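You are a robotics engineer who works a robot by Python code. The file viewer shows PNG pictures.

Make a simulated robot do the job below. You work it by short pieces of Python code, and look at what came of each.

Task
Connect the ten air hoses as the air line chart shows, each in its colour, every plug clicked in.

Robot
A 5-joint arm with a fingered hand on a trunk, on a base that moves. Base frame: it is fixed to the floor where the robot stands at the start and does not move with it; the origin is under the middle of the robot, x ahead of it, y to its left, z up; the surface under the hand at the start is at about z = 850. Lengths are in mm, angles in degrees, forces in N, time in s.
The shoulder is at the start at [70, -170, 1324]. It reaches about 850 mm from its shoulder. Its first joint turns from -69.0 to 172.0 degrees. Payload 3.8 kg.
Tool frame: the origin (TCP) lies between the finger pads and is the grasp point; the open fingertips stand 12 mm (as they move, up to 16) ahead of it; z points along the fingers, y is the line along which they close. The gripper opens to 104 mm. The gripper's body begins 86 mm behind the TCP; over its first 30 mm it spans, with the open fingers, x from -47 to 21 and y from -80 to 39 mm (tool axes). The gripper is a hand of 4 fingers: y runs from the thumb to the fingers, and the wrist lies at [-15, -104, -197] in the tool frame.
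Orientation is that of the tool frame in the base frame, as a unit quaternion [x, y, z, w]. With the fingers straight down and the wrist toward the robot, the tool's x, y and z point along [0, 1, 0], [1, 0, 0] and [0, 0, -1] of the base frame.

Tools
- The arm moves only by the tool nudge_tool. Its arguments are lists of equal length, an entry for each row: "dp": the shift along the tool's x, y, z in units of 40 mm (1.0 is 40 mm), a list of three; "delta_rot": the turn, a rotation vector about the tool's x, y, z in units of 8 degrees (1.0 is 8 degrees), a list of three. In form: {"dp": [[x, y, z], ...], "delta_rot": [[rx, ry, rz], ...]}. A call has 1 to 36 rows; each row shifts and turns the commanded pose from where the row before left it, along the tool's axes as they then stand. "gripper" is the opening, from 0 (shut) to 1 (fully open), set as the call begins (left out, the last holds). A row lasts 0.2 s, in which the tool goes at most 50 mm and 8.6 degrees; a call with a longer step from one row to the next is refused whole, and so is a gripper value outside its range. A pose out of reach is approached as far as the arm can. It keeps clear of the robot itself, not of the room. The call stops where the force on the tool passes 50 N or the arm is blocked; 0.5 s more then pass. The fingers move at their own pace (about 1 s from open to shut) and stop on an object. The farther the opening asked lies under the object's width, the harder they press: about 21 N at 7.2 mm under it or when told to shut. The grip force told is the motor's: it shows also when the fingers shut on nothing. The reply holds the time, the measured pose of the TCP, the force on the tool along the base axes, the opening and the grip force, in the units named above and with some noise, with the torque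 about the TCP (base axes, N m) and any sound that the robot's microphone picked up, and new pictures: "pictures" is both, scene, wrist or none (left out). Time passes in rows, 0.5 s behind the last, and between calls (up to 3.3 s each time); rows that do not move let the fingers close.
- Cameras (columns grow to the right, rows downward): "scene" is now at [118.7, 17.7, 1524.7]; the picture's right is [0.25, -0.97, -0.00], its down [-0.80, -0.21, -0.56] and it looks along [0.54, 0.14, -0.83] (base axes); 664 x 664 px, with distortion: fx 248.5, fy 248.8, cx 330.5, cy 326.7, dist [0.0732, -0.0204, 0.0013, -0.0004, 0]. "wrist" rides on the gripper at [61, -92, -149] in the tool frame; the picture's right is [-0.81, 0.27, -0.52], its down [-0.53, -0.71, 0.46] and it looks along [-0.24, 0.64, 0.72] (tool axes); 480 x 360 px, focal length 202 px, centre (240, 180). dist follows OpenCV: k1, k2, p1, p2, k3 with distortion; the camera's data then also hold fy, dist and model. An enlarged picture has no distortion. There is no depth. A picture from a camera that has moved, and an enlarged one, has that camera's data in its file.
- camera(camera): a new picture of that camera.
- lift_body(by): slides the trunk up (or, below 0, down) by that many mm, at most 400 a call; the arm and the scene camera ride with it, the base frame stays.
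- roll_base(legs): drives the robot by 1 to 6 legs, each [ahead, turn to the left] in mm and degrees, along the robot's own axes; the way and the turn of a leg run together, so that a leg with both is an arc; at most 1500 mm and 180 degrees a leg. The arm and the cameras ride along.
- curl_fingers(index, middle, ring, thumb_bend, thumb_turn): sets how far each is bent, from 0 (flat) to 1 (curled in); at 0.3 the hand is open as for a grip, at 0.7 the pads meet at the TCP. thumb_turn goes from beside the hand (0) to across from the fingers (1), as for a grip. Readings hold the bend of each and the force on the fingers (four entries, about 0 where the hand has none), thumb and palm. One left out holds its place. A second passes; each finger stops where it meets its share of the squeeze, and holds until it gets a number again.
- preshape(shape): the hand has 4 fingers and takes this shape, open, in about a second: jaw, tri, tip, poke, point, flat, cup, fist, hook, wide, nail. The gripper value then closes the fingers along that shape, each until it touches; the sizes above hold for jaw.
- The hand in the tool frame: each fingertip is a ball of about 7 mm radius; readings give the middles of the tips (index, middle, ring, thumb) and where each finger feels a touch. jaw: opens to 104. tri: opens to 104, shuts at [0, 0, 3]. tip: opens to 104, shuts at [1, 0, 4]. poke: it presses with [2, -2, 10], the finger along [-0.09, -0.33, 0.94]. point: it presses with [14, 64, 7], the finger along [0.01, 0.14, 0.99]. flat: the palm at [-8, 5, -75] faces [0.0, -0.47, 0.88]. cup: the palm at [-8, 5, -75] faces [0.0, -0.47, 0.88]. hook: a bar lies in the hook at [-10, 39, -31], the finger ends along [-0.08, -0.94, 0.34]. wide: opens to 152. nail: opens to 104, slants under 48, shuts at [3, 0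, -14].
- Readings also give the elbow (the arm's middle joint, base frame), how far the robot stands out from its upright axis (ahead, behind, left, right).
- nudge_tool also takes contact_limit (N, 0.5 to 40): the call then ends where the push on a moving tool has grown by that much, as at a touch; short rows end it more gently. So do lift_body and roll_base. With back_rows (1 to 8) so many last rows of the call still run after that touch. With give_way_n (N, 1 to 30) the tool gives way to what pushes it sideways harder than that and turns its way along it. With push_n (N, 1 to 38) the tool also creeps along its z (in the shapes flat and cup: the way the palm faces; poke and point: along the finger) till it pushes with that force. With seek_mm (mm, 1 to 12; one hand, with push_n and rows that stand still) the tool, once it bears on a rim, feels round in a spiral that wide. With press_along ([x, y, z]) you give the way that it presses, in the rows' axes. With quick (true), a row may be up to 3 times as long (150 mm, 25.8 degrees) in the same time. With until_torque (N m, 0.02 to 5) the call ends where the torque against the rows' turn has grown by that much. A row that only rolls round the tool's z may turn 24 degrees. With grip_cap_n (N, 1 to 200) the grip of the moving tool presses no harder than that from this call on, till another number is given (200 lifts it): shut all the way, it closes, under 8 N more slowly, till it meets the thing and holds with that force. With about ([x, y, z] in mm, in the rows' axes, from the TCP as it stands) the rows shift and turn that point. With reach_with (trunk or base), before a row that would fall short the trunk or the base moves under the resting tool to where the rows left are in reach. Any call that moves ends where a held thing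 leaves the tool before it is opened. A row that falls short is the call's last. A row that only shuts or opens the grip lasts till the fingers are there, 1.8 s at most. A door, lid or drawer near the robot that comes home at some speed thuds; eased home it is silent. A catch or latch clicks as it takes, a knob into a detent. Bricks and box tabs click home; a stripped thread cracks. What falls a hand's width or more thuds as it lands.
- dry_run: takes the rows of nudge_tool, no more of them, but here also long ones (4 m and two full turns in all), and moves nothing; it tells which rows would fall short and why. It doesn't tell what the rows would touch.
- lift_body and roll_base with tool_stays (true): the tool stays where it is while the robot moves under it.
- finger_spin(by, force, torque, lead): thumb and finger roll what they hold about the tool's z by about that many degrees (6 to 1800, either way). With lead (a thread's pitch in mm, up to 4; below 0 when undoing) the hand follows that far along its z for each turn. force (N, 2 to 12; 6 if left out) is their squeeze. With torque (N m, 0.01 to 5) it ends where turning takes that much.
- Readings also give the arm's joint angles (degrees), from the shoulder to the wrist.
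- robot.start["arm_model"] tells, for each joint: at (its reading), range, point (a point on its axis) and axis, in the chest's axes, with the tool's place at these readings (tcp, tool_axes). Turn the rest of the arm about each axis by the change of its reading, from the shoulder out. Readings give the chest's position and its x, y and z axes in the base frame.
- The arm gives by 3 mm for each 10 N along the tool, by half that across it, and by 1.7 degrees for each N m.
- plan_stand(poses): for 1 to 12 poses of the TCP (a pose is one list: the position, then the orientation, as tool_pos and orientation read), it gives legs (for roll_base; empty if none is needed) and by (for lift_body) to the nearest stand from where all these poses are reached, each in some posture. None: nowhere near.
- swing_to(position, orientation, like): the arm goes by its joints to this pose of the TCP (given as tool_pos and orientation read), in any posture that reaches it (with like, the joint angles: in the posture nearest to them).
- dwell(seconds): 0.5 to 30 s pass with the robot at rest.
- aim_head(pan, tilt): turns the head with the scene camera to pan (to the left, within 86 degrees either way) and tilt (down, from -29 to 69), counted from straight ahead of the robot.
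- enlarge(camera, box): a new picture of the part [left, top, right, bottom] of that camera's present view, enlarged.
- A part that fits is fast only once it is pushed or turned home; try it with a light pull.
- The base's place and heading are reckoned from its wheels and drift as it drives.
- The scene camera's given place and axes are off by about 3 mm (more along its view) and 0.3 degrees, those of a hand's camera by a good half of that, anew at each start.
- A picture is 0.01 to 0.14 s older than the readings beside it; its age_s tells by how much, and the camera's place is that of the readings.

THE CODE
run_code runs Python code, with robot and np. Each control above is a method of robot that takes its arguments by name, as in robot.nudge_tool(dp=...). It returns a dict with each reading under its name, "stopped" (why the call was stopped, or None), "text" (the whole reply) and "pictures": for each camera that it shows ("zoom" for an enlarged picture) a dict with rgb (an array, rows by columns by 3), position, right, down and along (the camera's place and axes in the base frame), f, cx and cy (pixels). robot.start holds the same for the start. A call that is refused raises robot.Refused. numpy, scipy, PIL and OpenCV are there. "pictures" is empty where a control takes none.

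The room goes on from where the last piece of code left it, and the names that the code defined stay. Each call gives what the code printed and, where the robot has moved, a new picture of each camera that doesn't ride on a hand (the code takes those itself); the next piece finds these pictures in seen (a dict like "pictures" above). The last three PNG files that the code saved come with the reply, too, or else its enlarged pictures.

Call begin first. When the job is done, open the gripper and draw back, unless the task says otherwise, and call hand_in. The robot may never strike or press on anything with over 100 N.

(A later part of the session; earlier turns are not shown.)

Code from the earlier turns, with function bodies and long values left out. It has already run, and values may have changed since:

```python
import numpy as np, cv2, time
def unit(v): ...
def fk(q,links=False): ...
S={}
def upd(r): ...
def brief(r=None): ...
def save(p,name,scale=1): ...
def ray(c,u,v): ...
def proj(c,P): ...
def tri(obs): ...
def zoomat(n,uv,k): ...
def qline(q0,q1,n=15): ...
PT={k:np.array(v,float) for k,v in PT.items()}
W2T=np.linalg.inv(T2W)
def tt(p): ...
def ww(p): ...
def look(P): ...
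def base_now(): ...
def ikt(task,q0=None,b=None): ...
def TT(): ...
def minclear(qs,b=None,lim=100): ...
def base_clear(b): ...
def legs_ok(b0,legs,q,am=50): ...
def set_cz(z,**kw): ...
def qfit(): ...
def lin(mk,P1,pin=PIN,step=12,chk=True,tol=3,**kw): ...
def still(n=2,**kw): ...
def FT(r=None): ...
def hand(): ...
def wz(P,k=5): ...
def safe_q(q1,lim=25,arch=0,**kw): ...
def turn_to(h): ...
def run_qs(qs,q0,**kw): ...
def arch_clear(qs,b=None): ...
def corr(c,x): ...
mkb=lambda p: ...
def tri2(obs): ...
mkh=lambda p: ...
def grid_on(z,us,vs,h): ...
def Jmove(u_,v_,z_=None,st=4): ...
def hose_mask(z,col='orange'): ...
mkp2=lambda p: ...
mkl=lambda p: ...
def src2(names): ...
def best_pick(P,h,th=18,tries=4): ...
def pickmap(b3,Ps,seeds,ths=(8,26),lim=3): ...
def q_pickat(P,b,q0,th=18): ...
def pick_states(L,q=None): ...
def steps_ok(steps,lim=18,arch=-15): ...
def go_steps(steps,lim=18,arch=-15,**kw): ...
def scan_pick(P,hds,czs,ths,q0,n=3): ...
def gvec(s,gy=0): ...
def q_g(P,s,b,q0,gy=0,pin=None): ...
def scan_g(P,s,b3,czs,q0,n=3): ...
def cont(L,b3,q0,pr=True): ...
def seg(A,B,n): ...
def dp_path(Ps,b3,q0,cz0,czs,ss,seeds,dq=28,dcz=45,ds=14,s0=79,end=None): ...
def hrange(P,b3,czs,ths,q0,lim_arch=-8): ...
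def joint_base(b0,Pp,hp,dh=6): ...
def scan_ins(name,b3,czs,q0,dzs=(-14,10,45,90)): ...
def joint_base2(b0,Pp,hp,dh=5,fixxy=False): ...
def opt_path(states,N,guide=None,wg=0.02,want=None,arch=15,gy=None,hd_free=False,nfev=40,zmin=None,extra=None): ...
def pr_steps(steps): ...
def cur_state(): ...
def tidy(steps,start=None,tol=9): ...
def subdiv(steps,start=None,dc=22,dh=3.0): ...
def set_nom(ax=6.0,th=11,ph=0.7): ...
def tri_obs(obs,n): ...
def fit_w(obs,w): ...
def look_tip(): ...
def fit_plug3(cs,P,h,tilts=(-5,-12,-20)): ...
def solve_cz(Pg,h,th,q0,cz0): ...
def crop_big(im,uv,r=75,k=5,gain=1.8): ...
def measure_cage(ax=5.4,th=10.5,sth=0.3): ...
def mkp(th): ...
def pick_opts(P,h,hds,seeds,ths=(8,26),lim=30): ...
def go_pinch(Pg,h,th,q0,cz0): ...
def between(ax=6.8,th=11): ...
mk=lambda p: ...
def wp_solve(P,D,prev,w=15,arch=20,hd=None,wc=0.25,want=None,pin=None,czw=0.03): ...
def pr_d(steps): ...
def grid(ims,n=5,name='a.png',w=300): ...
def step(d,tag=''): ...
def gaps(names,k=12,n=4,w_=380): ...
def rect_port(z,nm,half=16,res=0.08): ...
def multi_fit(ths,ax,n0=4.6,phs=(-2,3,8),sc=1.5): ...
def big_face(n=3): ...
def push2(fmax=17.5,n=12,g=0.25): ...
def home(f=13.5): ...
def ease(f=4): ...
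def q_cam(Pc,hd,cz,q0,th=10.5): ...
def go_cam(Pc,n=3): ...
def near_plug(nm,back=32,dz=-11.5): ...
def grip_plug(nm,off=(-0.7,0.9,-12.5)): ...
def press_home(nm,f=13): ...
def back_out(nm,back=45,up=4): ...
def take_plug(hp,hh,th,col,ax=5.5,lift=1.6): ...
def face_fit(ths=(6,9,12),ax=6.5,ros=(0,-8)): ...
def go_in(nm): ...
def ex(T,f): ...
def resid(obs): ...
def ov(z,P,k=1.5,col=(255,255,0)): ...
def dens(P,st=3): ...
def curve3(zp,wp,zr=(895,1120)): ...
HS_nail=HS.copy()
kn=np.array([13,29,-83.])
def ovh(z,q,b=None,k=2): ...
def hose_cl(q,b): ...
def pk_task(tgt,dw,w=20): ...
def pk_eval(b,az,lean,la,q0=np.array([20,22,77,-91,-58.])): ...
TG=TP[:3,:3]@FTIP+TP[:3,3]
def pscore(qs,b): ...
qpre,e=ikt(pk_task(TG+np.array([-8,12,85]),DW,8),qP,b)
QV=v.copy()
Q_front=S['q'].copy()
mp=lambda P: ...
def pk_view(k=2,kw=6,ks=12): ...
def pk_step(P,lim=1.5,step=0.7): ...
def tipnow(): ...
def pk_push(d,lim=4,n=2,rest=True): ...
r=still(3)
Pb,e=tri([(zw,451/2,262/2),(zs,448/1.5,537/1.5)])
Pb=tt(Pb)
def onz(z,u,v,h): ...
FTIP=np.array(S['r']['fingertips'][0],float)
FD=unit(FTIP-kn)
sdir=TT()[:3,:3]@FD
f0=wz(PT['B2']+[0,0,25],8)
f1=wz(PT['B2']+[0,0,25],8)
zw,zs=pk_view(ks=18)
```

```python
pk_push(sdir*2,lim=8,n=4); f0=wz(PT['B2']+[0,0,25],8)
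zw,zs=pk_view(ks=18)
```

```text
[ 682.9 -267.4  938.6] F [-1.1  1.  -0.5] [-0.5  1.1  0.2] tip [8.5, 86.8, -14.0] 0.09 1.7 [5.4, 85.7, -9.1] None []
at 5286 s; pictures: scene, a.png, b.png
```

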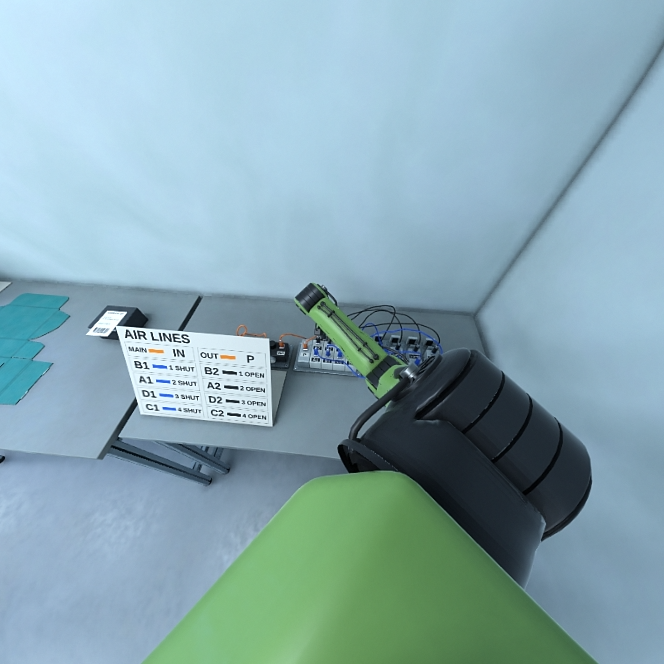

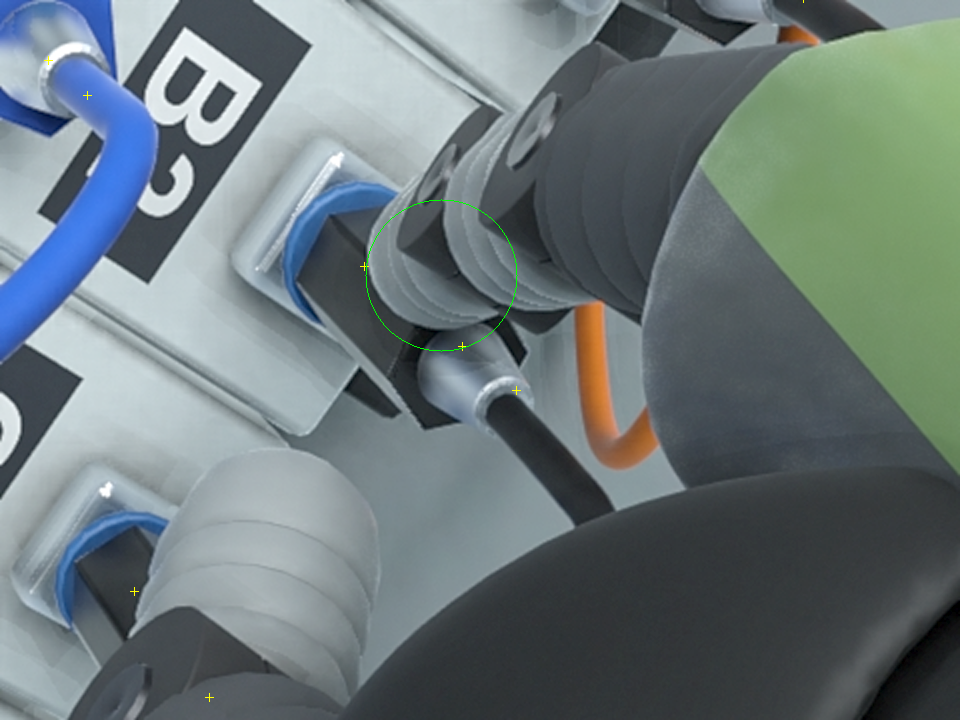

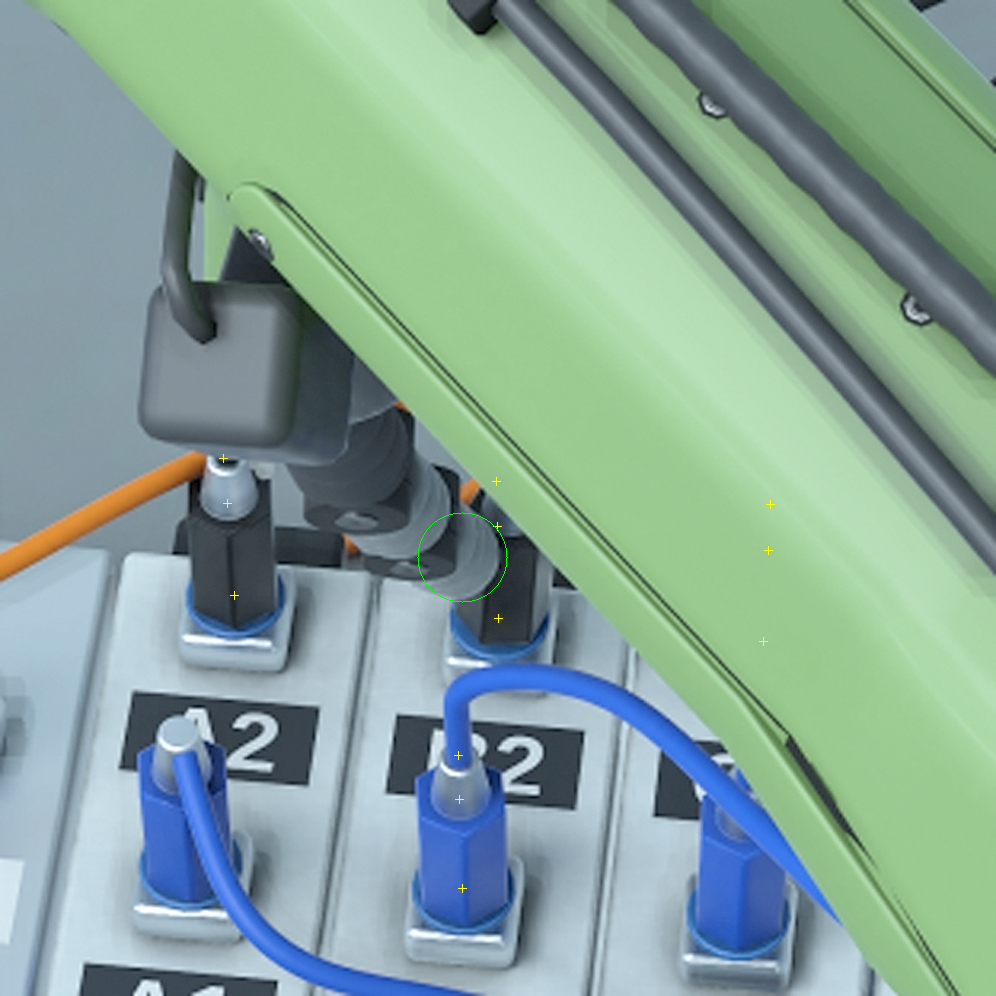

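```python
pk_push([0,0,-2.5],lim=8,n=1,rest=False); print(S['r']['force'],S['r']['finger forces']); still(2); print(FT().round(1),S['r']['finger forces'],S['r'].get('touch'))
zw,zs=pk_view(ks=18)
```

```text
[ 680.4 -265.5  936.6] F [-0.7  0.5  0.8] [-0.7  0.5  0.8] tip [10.1, 88.1, -15.9] 0.08 0.6 [5.7, 86.4, -11.4] None []
[-0.9, 0.2, 0.8] [0.6, 0.0, 0.0, 0.0, 0.0, 0.0]
[-0.9  1.2  0.2] [0.9, 0.0, 0.0, 0.1, 0.0, 0.0] [[4.6, 87.0, -10.7], None, None, None]
at 5288 s; pictures: scene, a.png, b.png
```

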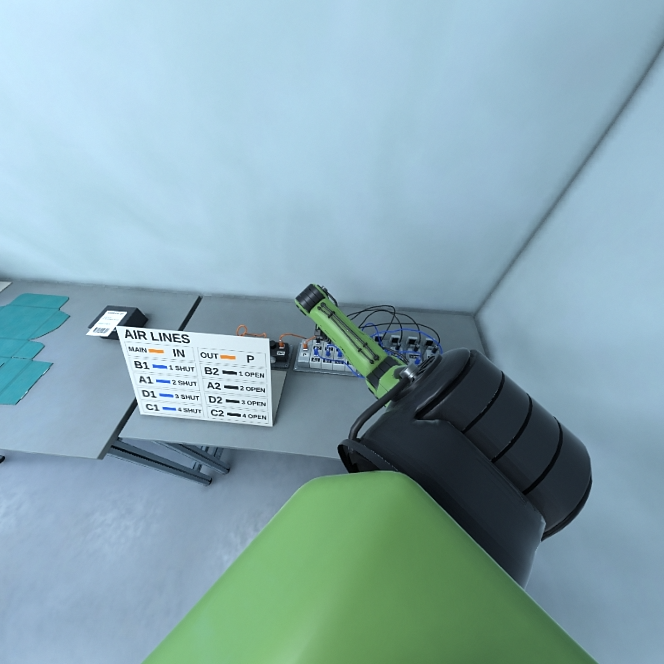

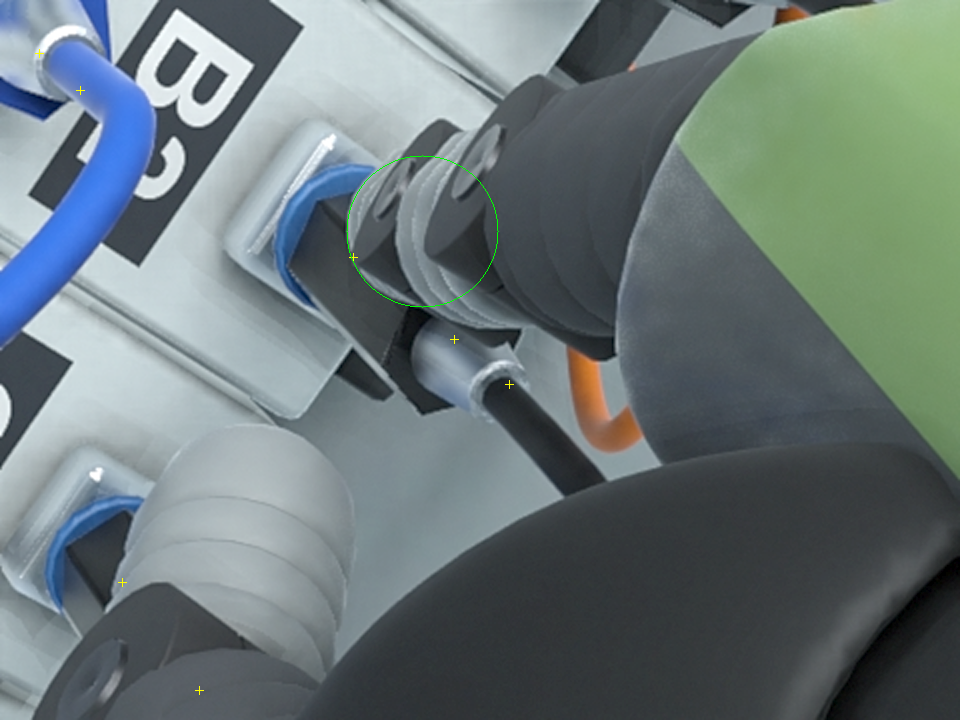

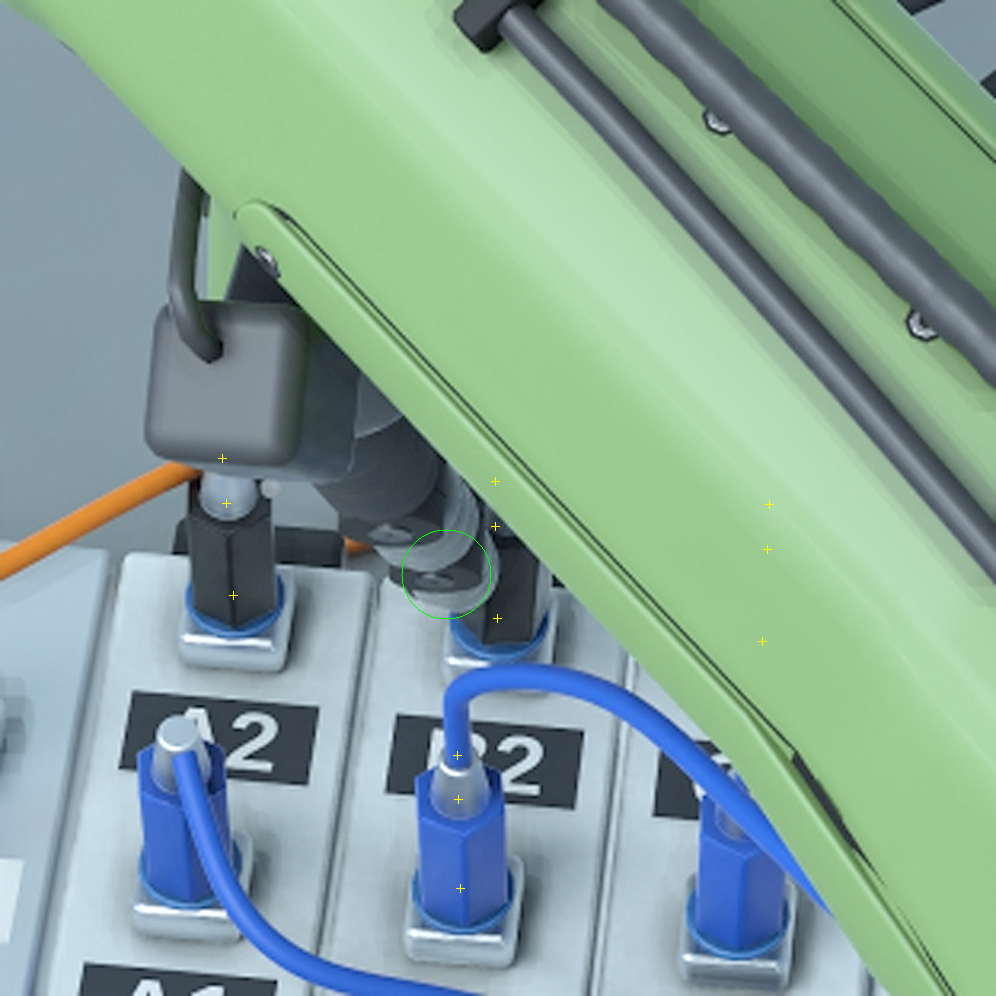

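```python
pk_push([-4,3,1],lim=2,n=3)
pk_push([-3,3,18],lim=2,n=6)
lin(mp,TG+np.array([-8,12,63]),pin=FTIP,chk=False,contact_limit=2,step=6); still(2); brief()
set_cz(1475,contact_limit=3); brief()
print(S['q'],qpre,arch_clear(qline(S['q'],QV,14)),minclear(qline(S['q'],QV,14)))
zw,zs=pk_view(ks=12)
```

```text
[ 678.8 -267.9  937.7] F [ 0.  -1.2  0.4] [-0.  -0.1  0. ] tip [9.2, 84.8, -11.3] 0.09 0.2 None None []
[ 675.  -265.3  956.1] F [0.7 0.1 0.2] [ 0.  -0.3 -0.3] tip [9.2, 84.8, -11.3] 0.09 0.0 None None []
t 5296.0 p [734.2, -21.0, 1065.5] q [  19.    25.3   94.8 -113.4  -43.7] F [-0.1, 0.3, 0.5] w 40.9 ff 0.1 base [222.9, -320.2, 74.8] cz 1454.1 stop None
   >> mean force: [0.2, -0.15, -0.09] | joints allow a turn about the tool's z of: [0.0, 0.0]
t 5297.9 p [735.8, -22.2, 1085.9] q [  19.    25.3   94.7 -113.4  -43.7] F [0.2, -0.6, 0.4] w 40.9 ff 0.0 base [222.9, -320.2, 74.8] cz 1476.2 stop None
[  19.    25.3   94.7 -113.4  -43.7] [  19.71   25.26   94.25 -114.4   -44.27] 45.90051247732097 {'hand-blocks': 74, 'hand-chart': 89}
at 5298 s; pictures: scene, a.png, b.png
```

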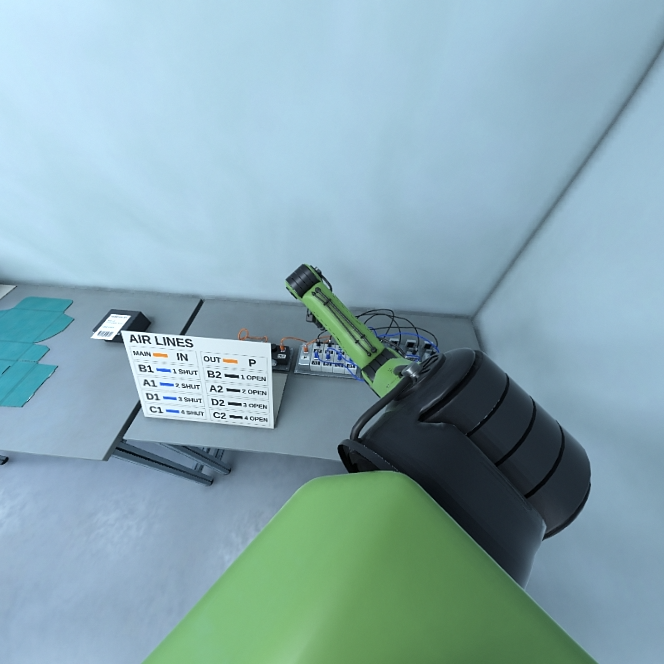

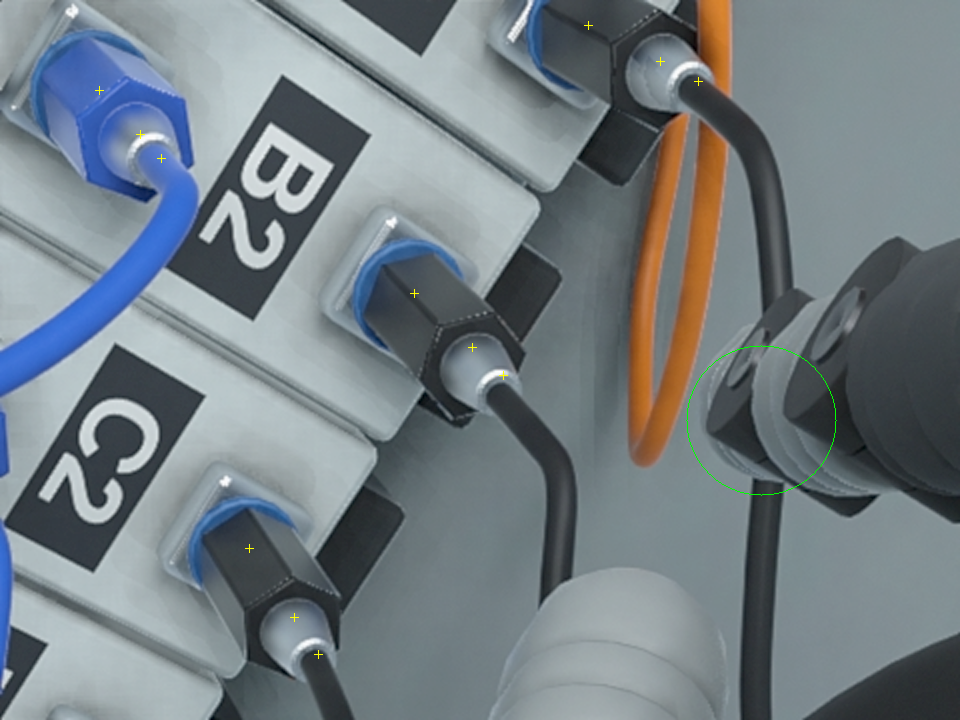

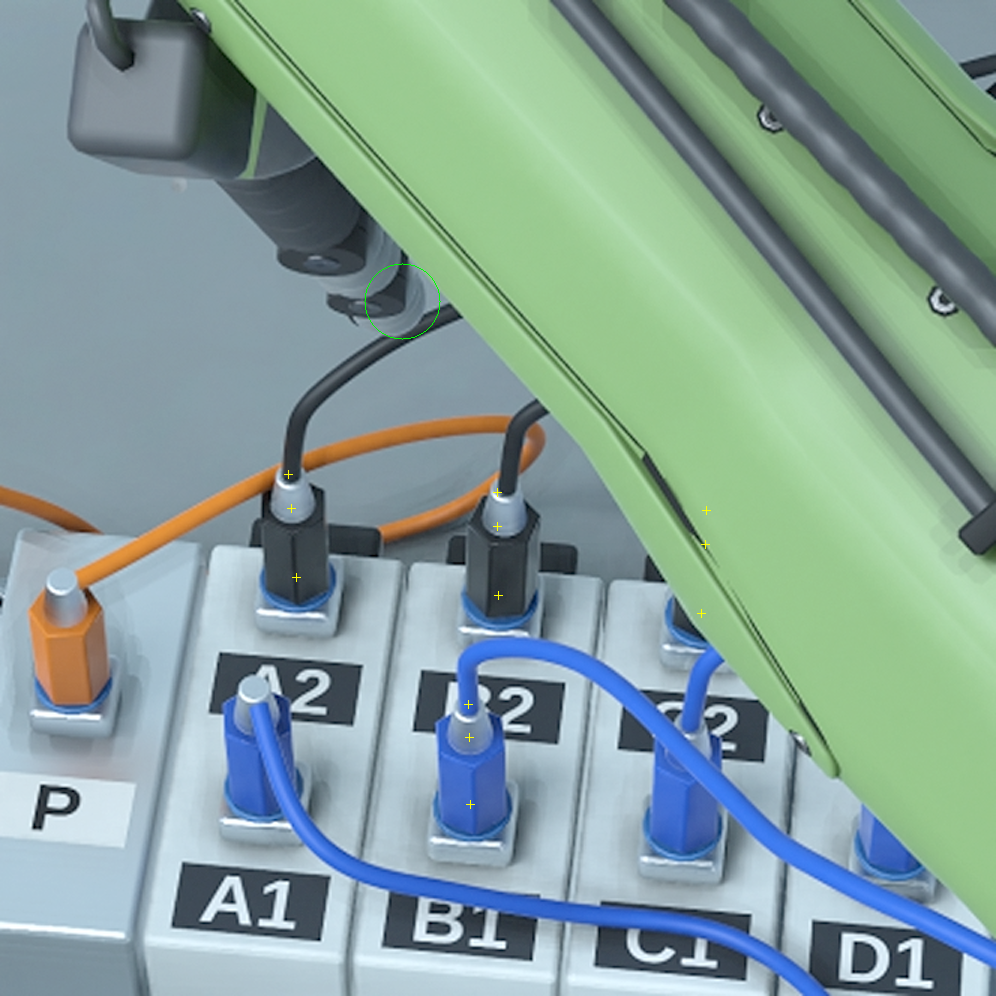

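```python
safe_q(QV,lim=40,arch=35,step=25,contact_limit=5)
safe_q(Q_front,lim=40,arch=35,step=25,contact_limit=5); brief()
turn_to(30); brief()
r=upd(robot.preshape(shape='nail')); still(6,gripper=0.2); hand(); HS=HS_nail
go_cam([375,-640,940],2)
go_cam([395,-640,915],1)
ims=gaps(['A2','B2','C2','D2','B1','C1','1S','MAIN']); grid(ims,n=4,w=400)
```

```text
t 5335.9 p [574.5, -108.4, 1032.2] q [-49.1  35.1 104.7  31.2 -61.4] F [0.6, -0.3, -1.2] w 40.9 ff 0.1 base [222.9, -320.3, 74.8] cz 1476.7 stop None
   >> joints allow a turn about the tool's z of: [0.0, -10.0]
t 5337.9 p [626.4, -245.4, 1033.1] q [-49.2  35.2 104.7  31.3 -61.4] F [-0.3, 0.6, 0.3] w 40.9 ff 0.1 base [224.5, -323.9, 54.0] cz 1476.4 stop None
w 21.4 ff 0.1 fF [0.0, 0.0, 0.1, 0.1, 0.0, 0.0] tips [3.8, 18.5, -14.2] [2.4, -18.3, -15.5]
cam [ 376. -641.  939.] [-39.8  31.6  85.8  39.5 -59.5]
cam [ 396. -639.  917.] [-33.6  29.2  77.8  40.1 -59. ]
at 5349 s; pictures: scene, a.png
```

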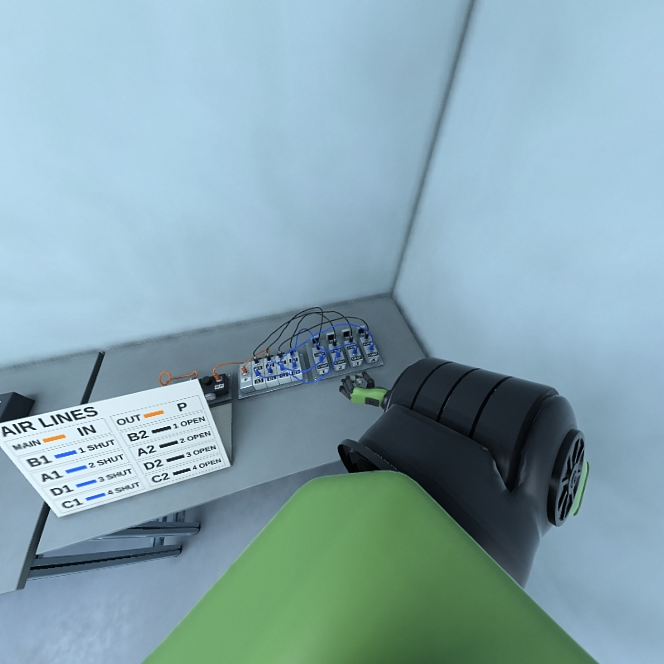

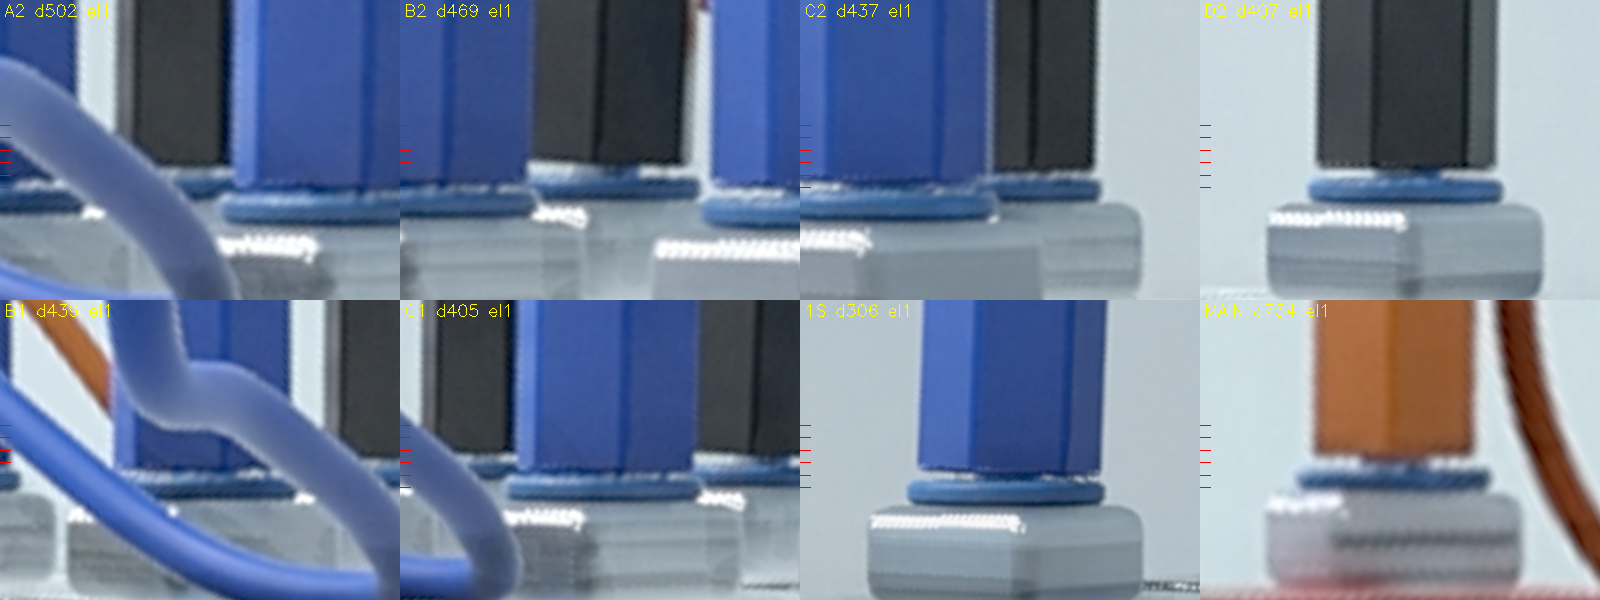

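```python
def gapbig(nm,n=3):
    ims=[]
    for i in range(n):
        z=wz(PT[nm]+[0,0,1],12); ims.append(rect_port(z,nm).astype(float))
    im=np.mean(ims,0).astype(np.uint8); return cv2.resize(im[100:240,60:360],None,fx=2.6,fy=2.6,interpolation=cv2.INTER_CUBIC)
L=[gapbig(n) for n in ('B2','D2','MAIN','4O','2S','1S')]
for im,n in zip(L,('B2','D2','MAIN','4O','2S','1S')):
    cv2.putText(im,n,(5,25),0,0.9,(255,255,0),2); cv2.line(im,(20,60),(20,60+int(12.5*2.6)),(255,0,0),3)
save(np.vstack([np.hstack(L[:2]),np.hstack(L[2:4]),np.hstack(L[4:])]),'a.png',1)
```

```text
at 5349 s; pictures: a.png
```

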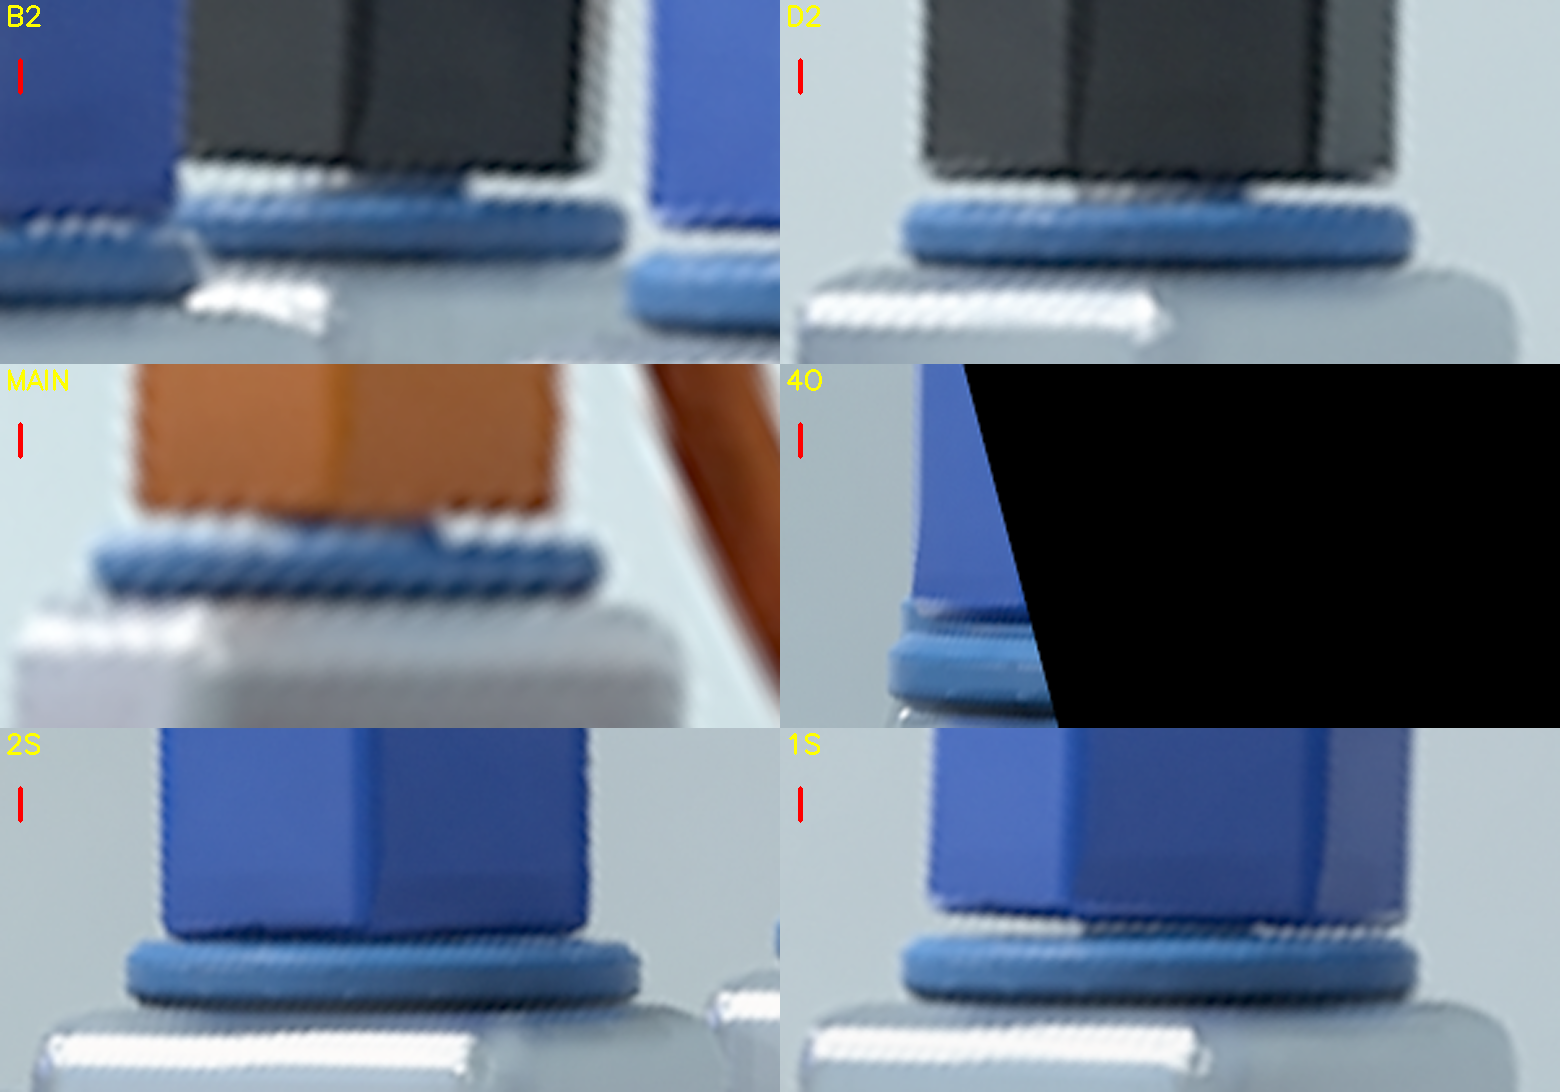

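```python
go_cam([375,-640,940],1)
safe_q(Q_front,lim=35,arch=35,step=20,contact_limit=4)
turn_to(51)
b=base_now(); print(b, legs_ok(b,[[-120,0]],S['q'],am=20), legs_ok(b,[[-60,0]],S['q'],am=20))
qs=qline(S['q'],QV,14); print(minclear(qs),arch_clear(qs))
safe_q(QV,lim=40,arch=40,step=25,contact_limit=5); brief()
for hd in (51,35,20,0):
    b=base_now(); b[2]=hd; print(hd,minclear([S['q']],b,lim=200),round(arch_clear([S['q']],b)),{k:round(v) for k,v in base_clear(b).items()})
for hd in (0,10,20):
    print(hd,legs_ok(base_now(),[[0,hd-base_now()[2]],[-150,0]],S['q'],am=40))
```

```text
cam [ 375. -641.  938.] [-39.9  31.4  85.9  39.3 -60.2]
[  75.15 -384.52   50.8  1476.49] -17.13259550547491 29.36421127079211
{'hand-chart': 88, 'arm-wall': 96} 39.14926233647029
t 5374.5 p [544.5, 98.0, 1375.0] q [ -9.1  21.1 124.4  22.  -45.9] F [0.1, 0.1, -0.2] w 21.4 ff 0.0 base [224.4, -323.8, 74.6] cz 1473.3 stop None
   >> joints allow a turn about the tool's z of: [0.0, 0.0]
51 {'arm-chart': 173, 'hand-chart': 123, 'self': 107} 141 {'col': 158, 'wall': 164, 'legs': 221, 'other': 240, 'chest': 309}
35 {'self': 107} 139 {'col': 188, 'wall': 164, 'legs': 221, 'other': 240, 'chest': 308}
20 {'arm-wall': 165, 'self': 107} 132 {'col': 221, 'wall': 164, 'legs': 221, 'other': 240, 'chest': 310}
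0 {'arm-wall': 130, 'self': 107} 195 {'col': 268, 'wall': 164, 'legs': 221, 'other': 240, 'chest': 318}
0 33.62841662733808
10 35.90725367550692
20 42.67452350945189
at 5374 s; pictures: scene
```

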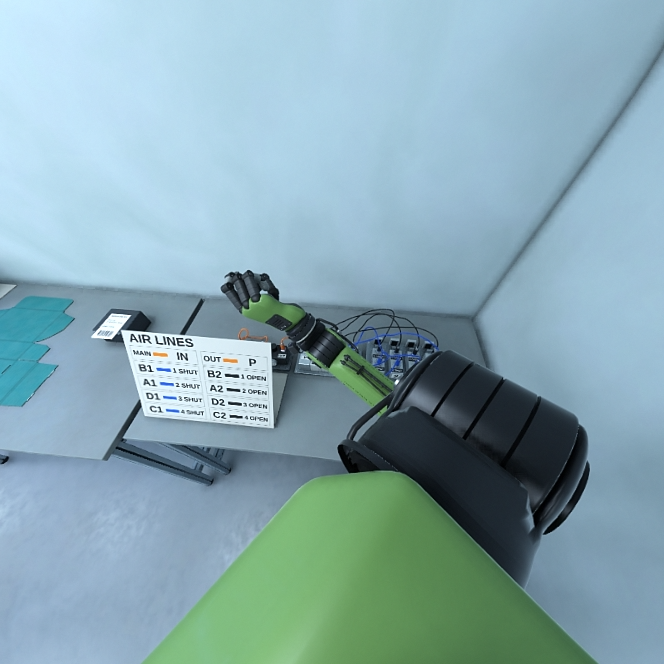

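```python
turn_to(10)
print(legs_ok(base_now(),[[-120,0]],S['q'],am=40))
r=upd(robot.roll_base(legs=[[-120,0]])); brief()
r=upd(robot.preshape(shape='jaw')); still(6,gripper=1.0); hand(); print(minclear([S['q']],lim=300),arch_clear([S['q']]))
c=look(ww(np.array([660,-250,930.])))
z1=zoomat('scene',proj(c,ww(np.array([670,-440,950.]))),4.5); save(z1['rgb'],'a.png',1.8)
z2=zoomat('scene',proj(c,ww(np.array([600,-40,960.]))),3.2); save(z2['rgb'],'b.png',1.8)
```

```text
65.29586108756291
t 5378.3 p [640.7, -280.3, 1374.4] q [ -9.   21.1 124.3  22.  -45.9] F [-0.2, -0.3, -0.3] w 21.4 ff 0.0 base [123.5, -392.3, 34.4] cz 1474.0 stop None
w 98.2 ff 0.1 fF [0.0, 0.1, 0.1, 0.1, 0.0, 0.0] tips [5.7, 57.2, 2.3] [0.0, -59.3, 1.7]
{'arm-wall': 122, 'hand-wall': 257, 'self': 107} 231.60244352970807
at 5382 s; pictures: scene, a.png, b.png
```

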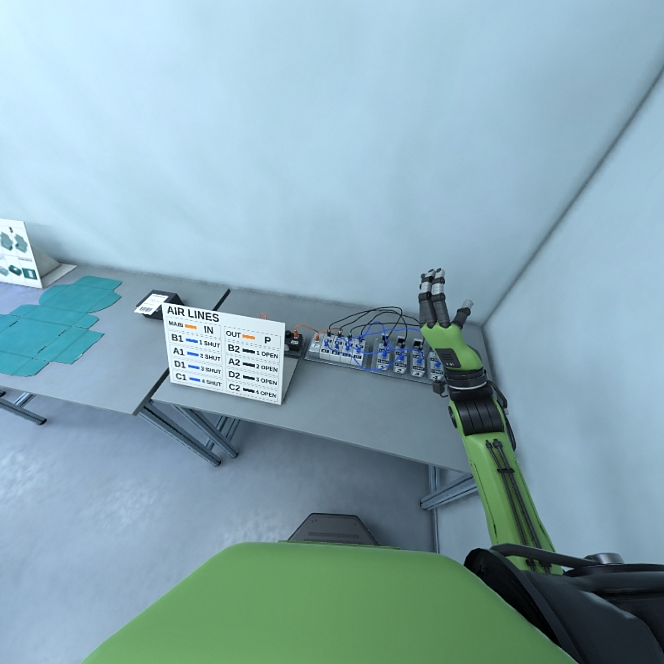

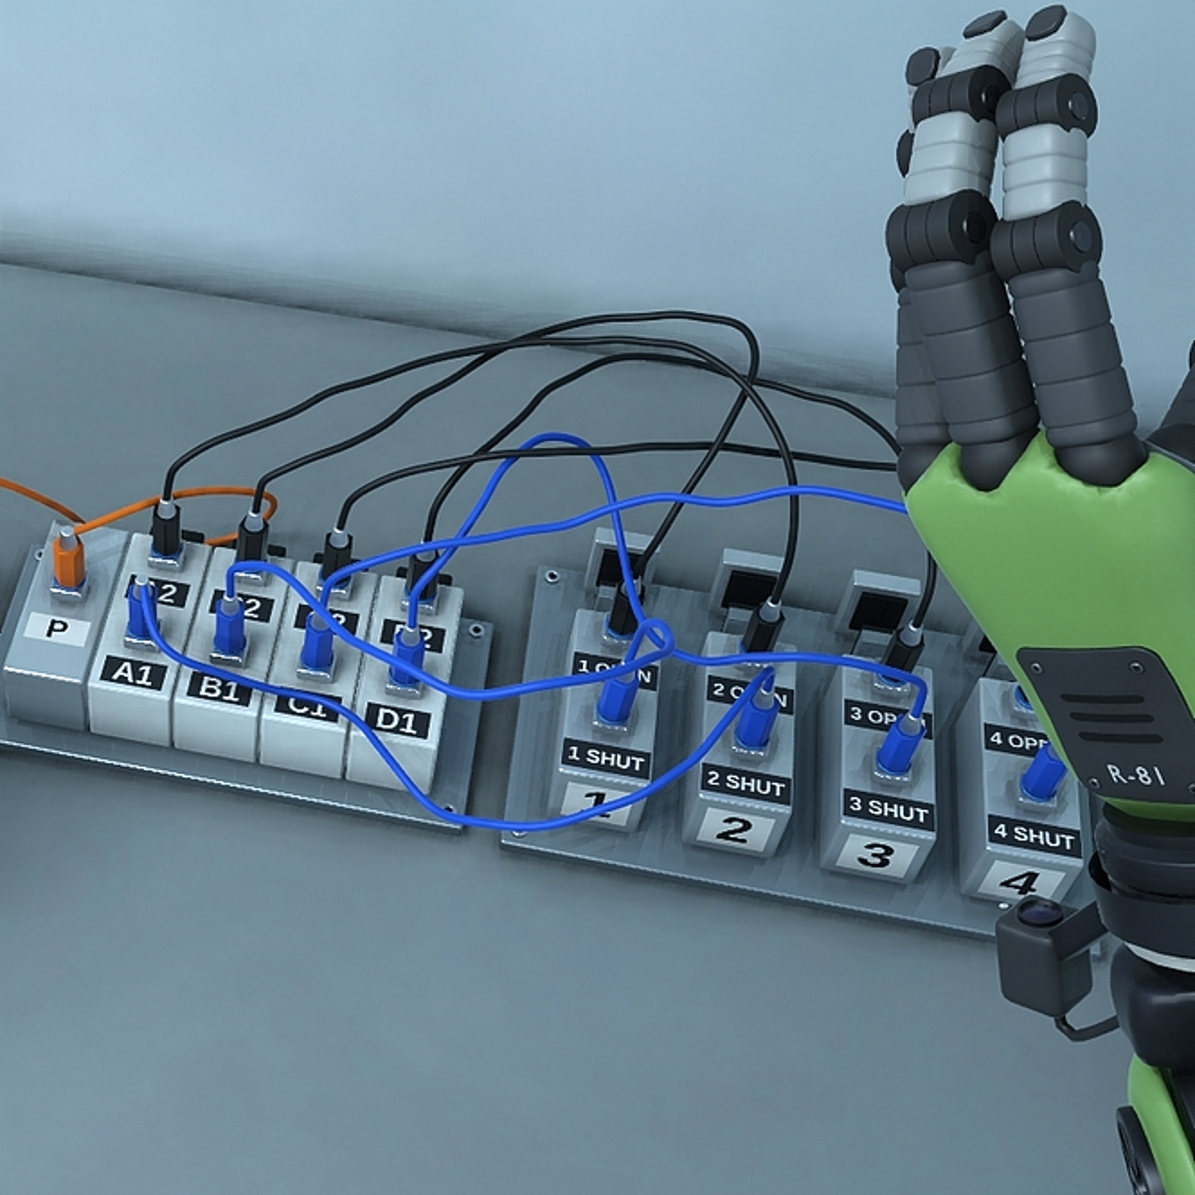

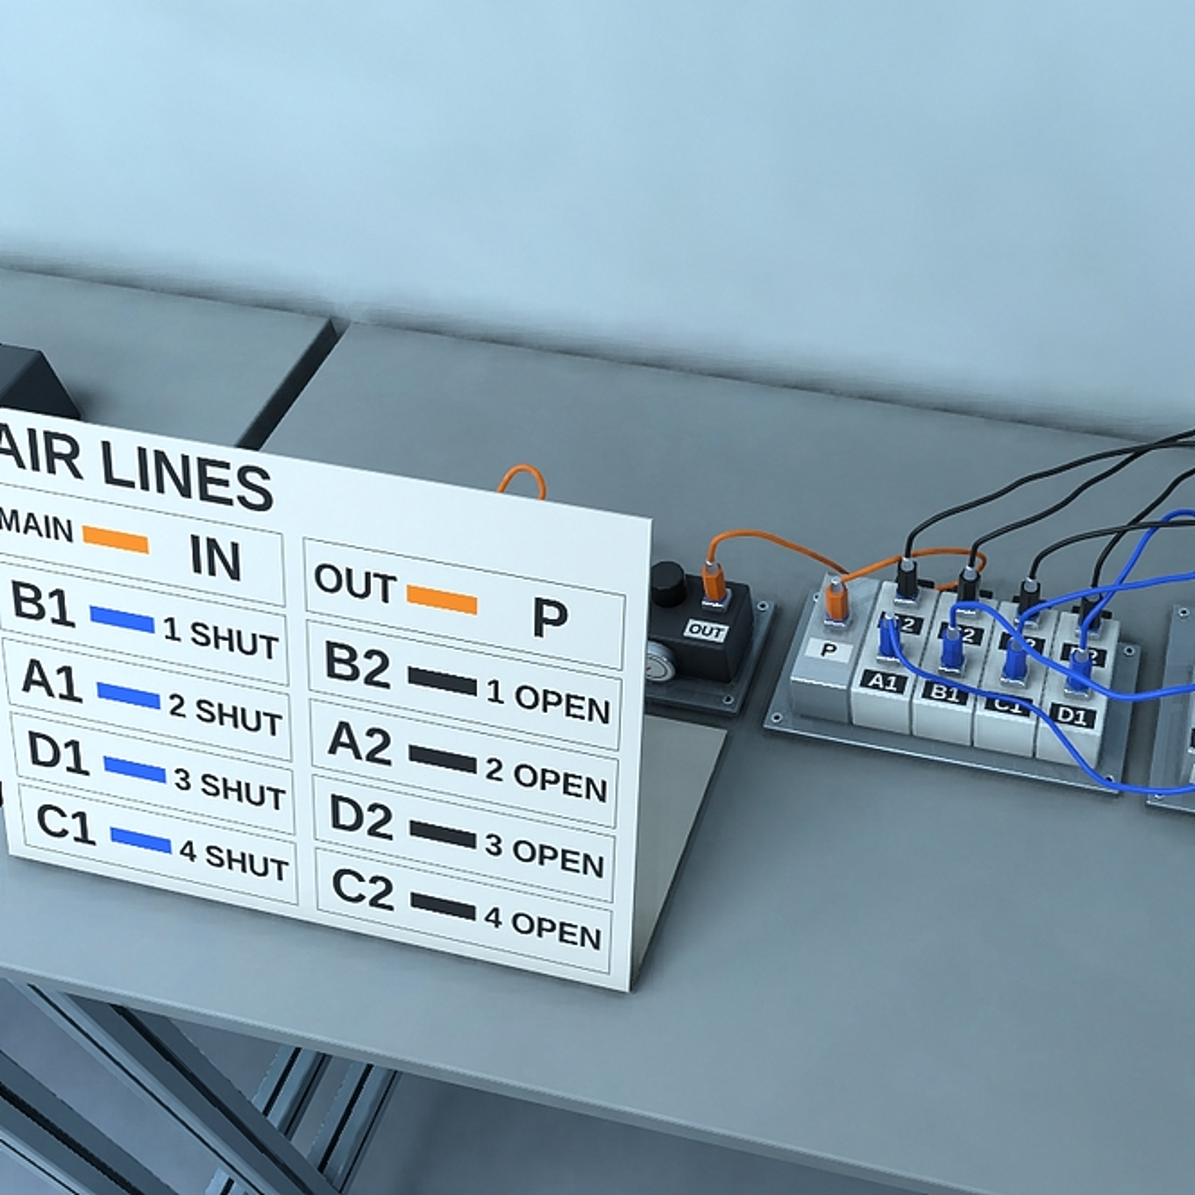

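Request:
hand_in()

```text
Handed in.
```

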